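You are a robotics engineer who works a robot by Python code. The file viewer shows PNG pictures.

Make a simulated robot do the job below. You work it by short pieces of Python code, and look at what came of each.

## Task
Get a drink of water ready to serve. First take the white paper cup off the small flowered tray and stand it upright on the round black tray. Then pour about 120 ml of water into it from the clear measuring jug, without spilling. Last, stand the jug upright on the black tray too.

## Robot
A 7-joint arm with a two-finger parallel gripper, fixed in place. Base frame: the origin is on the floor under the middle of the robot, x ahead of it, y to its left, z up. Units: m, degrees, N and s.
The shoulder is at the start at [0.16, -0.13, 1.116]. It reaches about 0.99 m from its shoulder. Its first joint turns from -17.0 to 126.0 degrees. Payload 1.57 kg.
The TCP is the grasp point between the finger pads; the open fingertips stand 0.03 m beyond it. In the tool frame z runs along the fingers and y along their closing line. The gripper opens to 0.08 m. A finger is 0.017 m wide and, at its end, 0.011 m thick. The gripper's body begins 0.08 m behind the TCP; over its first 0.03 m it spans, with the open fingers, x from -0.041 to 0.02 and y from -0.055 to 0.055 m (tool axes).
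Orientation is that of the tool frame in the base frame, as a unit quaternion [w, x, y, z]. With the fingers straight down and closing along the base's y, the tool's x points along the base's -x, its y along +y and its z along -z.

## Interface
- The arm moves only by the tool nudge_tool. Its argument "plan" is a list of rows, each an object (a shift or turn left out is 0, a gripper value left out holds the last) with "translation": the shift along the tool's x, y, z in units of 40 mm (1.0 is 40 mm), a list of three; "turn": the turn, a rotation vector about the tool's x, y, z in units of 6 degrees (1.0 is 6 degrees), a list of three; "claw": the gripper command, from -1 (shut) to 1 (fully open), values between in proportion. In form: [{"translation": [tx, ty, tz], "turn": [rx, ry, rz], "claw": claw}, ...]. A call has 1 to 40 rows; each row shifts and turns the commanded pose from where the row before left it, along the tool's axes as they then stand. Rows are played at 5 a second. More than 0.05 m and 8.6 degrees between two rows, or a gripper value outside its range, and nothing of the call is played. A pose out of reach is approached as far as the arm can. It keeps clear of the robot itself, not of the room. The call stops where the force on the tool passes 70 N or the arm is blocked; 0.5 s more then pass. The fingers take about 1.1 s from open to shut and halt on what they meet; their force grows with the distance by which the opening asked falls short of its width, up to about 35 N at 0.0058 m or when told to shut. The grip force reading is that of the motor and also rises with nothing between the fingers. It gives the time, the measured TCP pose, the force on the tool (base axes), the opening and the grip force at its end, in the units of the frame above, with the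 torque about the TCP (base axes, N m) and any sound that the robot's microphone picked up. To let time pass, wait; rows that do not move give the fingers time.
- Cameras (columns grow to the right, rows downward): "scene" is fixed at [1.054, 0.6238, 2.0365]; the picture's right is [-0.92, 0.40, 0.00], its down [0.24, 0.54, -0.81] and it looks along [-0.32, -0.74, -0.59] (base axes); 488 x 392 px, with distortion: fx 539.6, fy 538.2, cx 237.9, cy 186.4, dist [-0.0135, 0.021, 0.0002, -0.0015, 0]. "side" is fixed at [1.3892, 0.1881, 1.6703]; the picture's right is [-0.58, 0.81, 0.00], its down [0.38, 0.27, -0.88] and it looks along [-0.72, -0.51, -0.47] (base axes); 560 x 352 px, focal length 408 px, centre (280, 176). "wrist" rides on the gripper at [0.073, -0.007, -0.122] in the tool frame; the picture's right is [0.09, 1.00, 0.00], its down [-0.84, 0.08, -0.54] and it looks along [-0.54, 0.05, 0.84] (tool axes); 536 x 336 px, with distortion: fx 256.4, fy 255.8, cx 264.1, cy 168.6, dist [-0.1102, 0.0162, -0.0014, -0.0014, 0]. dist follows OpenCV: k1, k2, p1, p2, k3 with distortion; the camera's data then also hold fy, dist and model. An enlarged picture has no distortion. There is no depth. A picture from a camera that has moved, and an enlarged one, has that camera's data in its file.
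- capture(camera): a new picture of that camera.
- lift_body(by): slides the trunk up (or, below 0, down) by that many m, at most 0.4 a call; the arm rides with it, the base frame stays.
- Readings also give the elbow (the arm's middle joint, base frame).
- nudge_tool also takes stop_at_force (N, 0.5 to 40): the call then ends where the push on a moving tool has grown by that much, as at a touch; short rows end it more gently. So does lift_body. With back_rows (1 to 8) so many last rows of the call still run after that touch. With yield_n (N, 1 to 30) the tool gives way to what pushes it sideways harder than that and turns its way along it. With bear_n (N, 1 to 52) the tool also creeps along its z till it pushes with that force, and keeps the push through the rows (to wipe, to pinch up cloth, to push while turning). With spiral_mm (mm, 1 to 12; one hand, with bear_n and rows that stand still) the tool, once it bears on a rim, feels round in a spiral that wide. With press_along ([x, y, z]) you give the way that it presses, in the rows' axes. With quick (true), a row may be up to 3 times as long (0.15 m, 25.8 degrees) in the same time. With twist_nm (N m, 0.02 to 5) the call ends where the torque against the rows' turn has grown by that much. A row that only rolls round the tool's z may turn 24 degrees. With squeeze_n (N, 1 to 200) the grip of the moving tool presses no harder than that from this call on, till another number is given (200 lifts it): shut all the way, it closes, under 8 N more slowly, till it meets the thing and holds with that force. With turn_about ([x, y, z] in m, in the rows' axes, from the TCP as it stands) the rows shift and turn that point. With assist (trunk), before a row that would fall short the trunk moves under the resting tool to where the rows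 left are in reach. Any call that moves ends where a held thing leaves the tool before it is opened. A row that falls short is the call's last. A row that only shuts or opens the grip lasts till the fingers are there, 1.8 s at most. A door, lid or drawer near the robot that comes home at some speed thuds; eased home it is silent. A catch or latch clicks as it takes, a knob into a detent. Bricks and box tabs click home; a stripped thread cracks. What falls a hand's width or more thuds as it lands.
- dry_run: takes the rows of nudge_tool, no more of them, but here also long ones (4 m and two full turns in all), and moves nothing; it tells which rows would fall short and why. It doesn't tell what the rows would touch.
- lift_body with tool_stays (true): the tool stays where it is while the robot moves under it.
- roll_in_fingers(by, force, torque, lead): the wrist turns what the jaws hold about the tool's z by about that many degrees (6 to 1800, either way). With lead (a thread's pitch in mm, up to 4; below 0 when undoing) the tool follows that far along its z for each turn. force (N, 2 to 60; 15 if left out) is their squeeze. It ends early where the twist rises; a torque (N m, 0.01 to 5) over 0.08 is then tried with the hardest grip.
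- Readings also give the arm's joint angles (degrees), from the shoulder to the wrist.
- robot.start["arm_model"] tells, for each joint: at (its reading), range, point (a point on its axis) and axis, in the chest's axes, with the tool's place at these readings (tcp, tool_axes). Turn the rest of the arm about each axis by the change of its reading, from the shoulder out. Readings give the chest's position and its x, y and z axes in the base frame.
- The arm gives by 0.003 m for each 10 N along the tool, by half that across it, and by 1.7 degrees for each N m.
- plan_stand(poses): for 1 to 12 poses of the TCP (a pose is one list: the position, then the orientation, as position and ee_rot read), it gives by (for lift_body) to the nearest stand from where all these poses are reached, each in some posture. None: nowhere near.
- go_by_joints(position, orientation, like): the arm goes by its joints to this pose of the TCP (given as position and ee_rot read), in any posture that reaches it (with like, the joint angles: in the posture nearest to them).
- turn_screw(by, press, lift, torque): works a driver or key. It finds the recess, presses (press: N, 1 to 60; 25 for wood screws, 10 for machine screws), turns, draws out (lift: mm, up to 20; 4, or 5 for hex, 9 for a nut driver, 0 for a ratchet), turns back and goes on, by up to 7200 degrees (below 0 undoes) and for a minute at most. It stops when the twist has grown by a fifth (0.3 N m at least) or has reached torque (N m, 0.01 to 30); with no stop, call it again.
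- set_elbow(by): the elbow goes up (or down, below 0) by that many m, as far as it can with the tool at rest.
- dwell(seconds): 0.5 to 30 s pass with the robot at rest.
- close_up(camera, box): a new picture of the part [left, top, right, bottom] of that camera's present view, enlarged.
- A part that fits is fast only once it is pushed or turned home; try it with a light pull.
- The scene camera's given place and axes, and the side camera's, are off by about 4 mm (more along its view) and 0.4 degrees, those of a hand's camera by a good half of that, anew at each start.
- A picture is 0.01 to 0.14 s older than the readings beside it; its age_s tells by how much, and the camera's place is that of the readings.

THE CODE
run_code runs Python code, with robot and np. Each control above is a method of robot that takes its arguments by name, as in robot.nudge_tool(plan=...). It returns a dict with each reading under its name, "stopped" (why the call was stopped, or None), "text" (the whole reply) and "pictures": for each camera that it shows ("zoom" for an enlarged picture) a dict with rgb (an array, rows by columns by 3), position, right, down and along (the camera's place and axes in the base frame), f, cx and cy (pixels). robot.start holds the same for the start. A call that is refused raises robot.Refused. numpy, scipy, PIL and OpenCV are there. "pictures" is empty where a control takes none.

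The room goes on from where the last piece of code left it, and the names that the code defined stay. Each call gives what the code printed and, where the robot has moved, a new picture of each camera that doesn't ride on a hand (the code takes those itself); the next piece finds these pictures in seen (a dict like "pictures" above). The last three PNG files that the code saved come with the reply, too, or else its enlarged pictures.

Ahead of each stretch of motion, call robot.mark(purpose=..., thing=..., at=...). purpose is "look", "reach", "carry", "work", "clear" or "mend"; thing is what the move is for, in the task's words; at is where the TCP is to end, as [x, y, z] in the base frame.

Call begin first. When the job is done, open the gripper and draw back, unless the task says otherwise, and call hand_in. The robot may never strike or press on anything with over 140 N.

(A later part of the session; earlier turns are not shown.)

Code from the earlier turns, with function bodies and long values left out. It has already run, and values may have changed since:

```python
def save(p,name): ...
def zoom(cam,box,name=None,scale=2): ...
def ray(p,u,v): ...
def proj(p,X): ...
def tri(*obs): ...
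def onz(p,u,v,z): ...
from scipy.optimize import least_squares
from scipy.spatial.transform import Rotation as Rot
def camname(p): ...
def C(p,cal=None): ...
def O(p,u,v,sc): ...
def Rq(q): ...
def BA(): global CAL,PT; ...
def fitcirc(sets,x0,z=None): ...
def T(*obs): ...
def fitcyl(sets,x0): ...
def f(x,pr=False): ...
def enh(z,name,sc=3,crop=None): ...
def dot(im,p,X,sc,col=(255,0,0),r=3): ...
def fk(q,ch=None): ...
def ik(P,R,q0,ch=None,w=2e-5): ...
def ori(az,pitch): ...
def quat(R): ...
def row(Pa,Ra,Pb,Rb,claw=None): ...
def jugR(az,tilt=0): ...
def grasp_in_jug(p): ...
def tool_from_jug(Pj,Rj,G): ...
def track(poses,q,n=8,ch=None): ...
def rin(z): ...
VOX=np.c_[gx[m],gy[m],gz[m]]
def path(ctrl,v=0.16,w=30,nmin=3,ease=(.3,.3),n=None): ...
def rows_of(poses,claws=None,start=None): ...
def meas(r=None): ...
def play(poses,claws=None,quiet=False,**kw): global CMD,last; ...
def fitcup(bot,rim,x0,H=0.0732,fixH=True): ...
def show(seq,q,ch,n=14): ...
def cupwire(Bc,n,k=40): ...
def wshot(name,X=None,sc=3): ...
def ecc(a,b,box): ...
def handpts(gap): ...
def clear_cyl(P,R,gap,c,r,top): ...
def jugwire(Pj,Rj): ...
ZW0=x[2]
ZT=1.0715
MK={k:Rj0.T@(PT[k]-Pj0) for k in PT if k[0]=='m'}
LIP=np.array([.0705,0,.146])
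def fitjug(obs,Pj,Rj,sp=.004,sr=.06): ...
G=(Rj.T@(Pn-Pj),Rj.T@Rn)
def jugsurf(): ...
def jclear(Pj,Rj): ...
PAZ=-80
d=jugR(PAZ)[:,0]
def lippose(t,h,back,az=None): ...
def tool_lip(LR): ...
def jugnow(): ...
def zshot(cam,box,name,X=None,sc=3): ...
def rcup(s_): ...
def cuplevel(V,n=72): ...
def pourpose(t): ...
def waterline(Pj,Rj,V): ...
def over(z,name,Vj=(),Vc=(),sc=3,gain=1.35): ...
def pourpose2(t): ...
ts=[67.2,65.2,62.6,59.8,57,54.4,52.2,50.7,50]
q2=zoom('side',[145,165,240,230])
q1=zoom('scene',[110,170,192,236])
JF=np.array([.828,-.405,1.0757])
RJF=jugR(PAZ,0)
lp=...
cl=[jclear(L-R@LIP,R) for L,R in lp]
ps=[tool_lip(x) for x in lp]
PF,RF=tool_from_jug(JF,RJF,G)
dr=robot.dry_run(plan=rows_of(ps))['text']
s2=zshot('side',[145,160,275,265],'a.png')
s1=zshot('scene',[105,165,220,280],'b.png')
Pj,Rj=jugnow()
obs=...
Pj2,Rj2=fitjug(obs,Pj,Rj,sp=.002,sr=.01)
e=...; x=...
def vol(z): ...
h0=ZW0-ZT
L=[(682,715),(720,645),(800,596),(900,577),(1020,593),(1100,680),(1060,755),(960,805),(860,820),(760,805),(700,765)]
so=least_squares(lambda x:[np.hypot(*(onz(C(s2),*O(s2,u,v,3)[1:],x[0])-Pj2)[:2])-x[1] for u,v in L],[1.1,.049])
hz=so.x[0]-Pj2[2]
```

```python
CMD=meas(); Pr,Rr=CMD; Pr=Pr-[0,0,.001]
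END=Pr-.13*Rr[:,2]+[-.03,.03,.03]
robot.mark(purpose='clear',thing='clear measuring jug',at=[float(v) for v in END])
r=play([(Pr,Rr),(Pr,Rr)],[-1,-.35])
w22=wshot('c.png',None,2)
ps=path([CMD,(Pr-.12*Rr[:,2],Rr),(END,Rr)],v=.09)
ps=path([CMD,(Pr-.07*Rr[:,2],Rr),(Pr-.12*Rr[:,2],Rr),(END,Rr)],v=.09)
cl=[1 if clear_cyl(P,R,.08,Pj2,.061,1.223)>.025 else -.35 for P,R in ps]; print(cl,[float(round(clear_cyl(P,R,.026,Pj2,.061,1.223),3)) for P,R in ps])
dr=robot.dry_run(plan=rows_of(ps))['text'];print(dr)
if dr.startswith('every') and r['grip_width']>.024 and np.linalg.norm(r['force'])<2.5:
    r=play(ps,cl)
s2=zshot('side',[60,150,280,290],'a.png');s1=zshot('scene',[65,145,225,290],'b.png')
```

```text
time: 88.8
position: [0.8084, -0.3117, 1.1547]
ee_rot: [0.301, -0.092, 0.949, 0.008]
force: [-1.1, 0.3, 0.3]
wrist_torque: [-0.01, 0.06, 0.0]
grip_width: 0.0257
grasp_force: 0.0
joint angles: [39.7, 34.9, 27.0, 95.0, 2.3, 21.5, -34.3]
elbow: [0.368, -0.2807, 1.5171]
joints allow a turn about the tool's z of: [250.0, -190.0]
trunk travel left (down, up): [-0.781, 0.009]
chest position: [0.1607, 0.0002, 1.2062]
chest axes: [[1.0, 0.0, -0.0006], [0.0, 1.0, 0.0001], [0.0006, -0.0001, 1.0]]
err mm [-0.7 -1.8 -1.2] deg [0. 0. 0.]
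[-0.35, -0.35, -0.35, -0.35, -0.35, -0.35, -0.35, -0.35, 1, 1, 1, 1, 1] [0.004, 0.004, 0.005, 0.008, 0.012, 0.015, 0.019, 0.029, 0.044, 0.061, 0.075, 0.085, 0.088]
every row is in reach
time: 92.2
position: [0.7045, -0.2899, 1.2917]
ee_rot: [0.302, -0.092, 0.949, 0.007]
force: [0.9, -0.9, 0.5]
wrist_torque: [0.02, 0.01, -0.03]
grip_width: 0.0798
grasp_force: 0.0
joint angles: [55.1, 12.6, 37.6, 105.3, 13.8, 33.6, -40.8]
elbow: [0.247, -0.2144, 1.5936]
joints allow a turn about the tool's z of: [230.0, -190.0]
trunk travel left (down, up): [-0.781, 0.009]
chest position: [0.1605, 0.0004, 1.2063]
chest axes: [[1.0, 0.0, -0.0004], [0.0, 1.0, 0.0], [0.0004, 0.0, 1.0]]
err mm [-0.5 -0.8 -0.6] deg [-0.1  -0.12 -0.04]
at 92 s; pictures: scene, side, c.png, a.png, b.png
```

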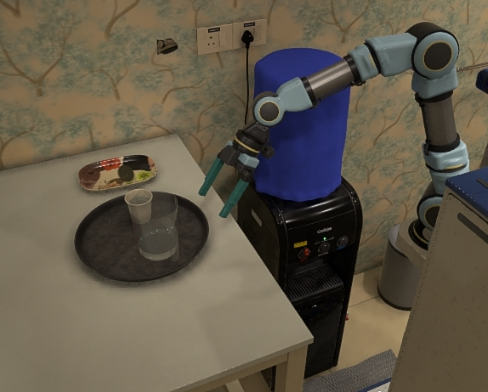

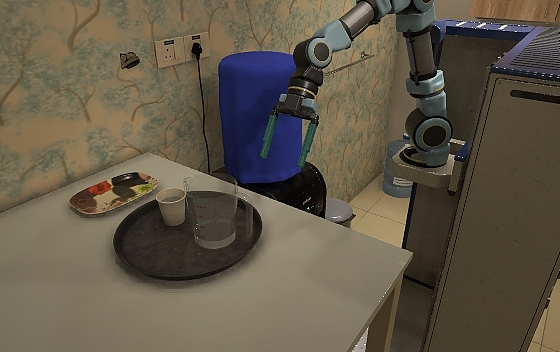

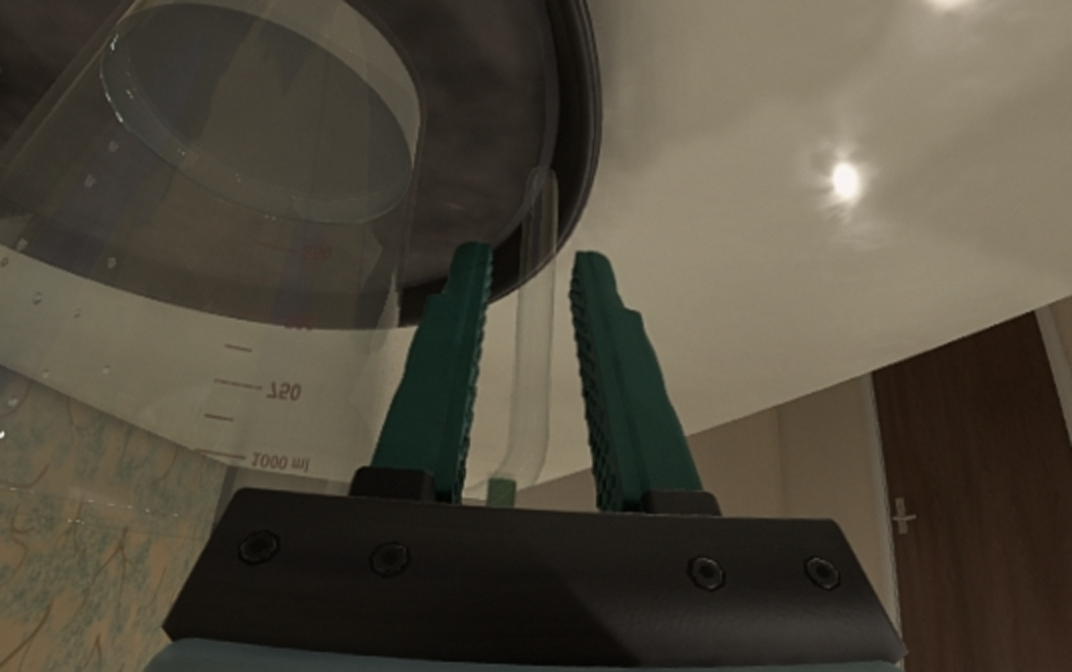

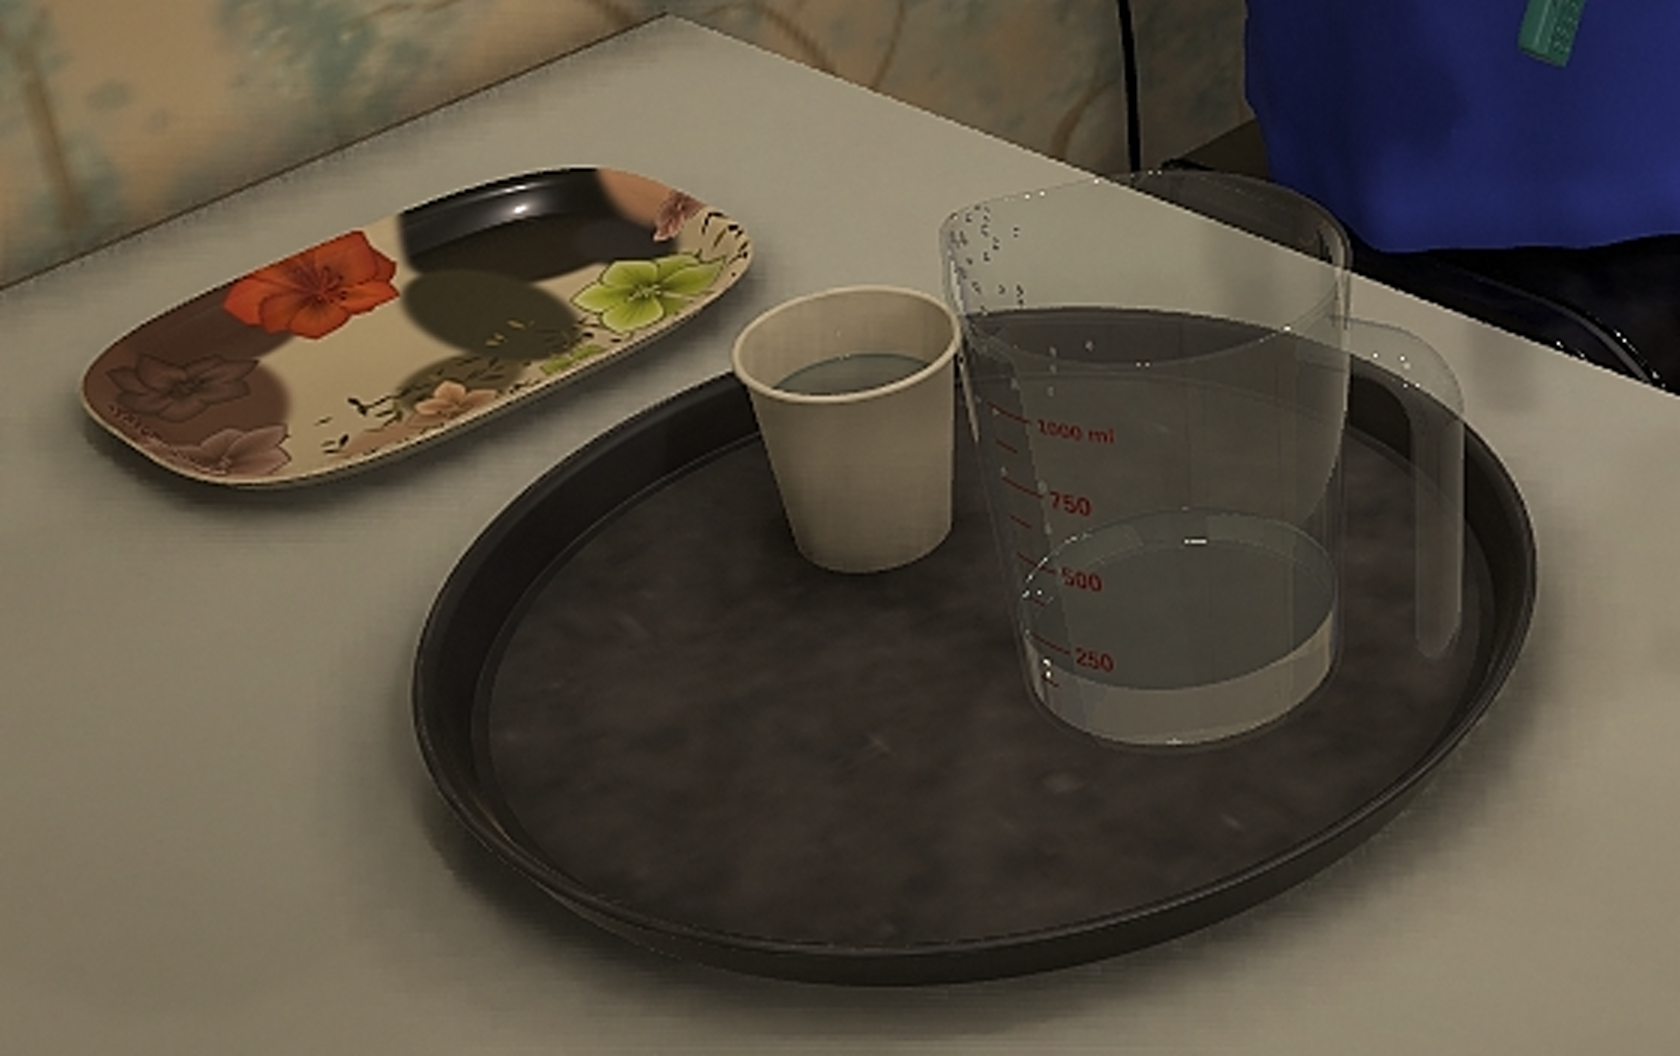

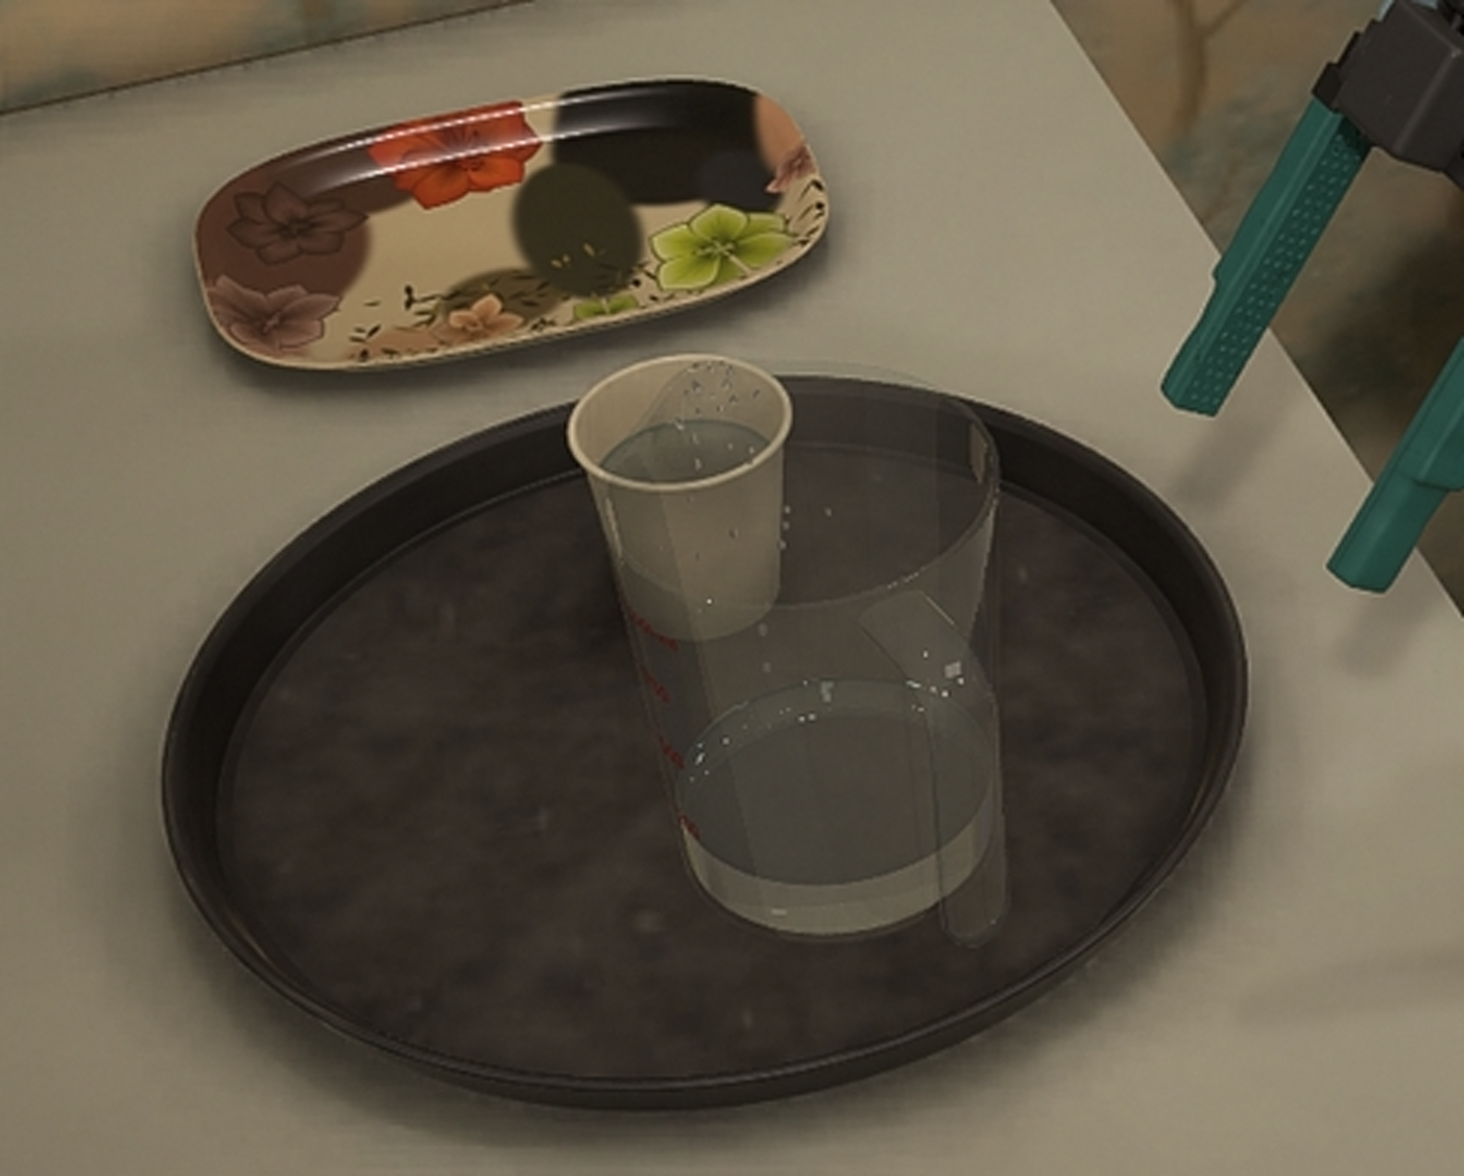

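Request:
hand_in()

```text
Handed in.
```

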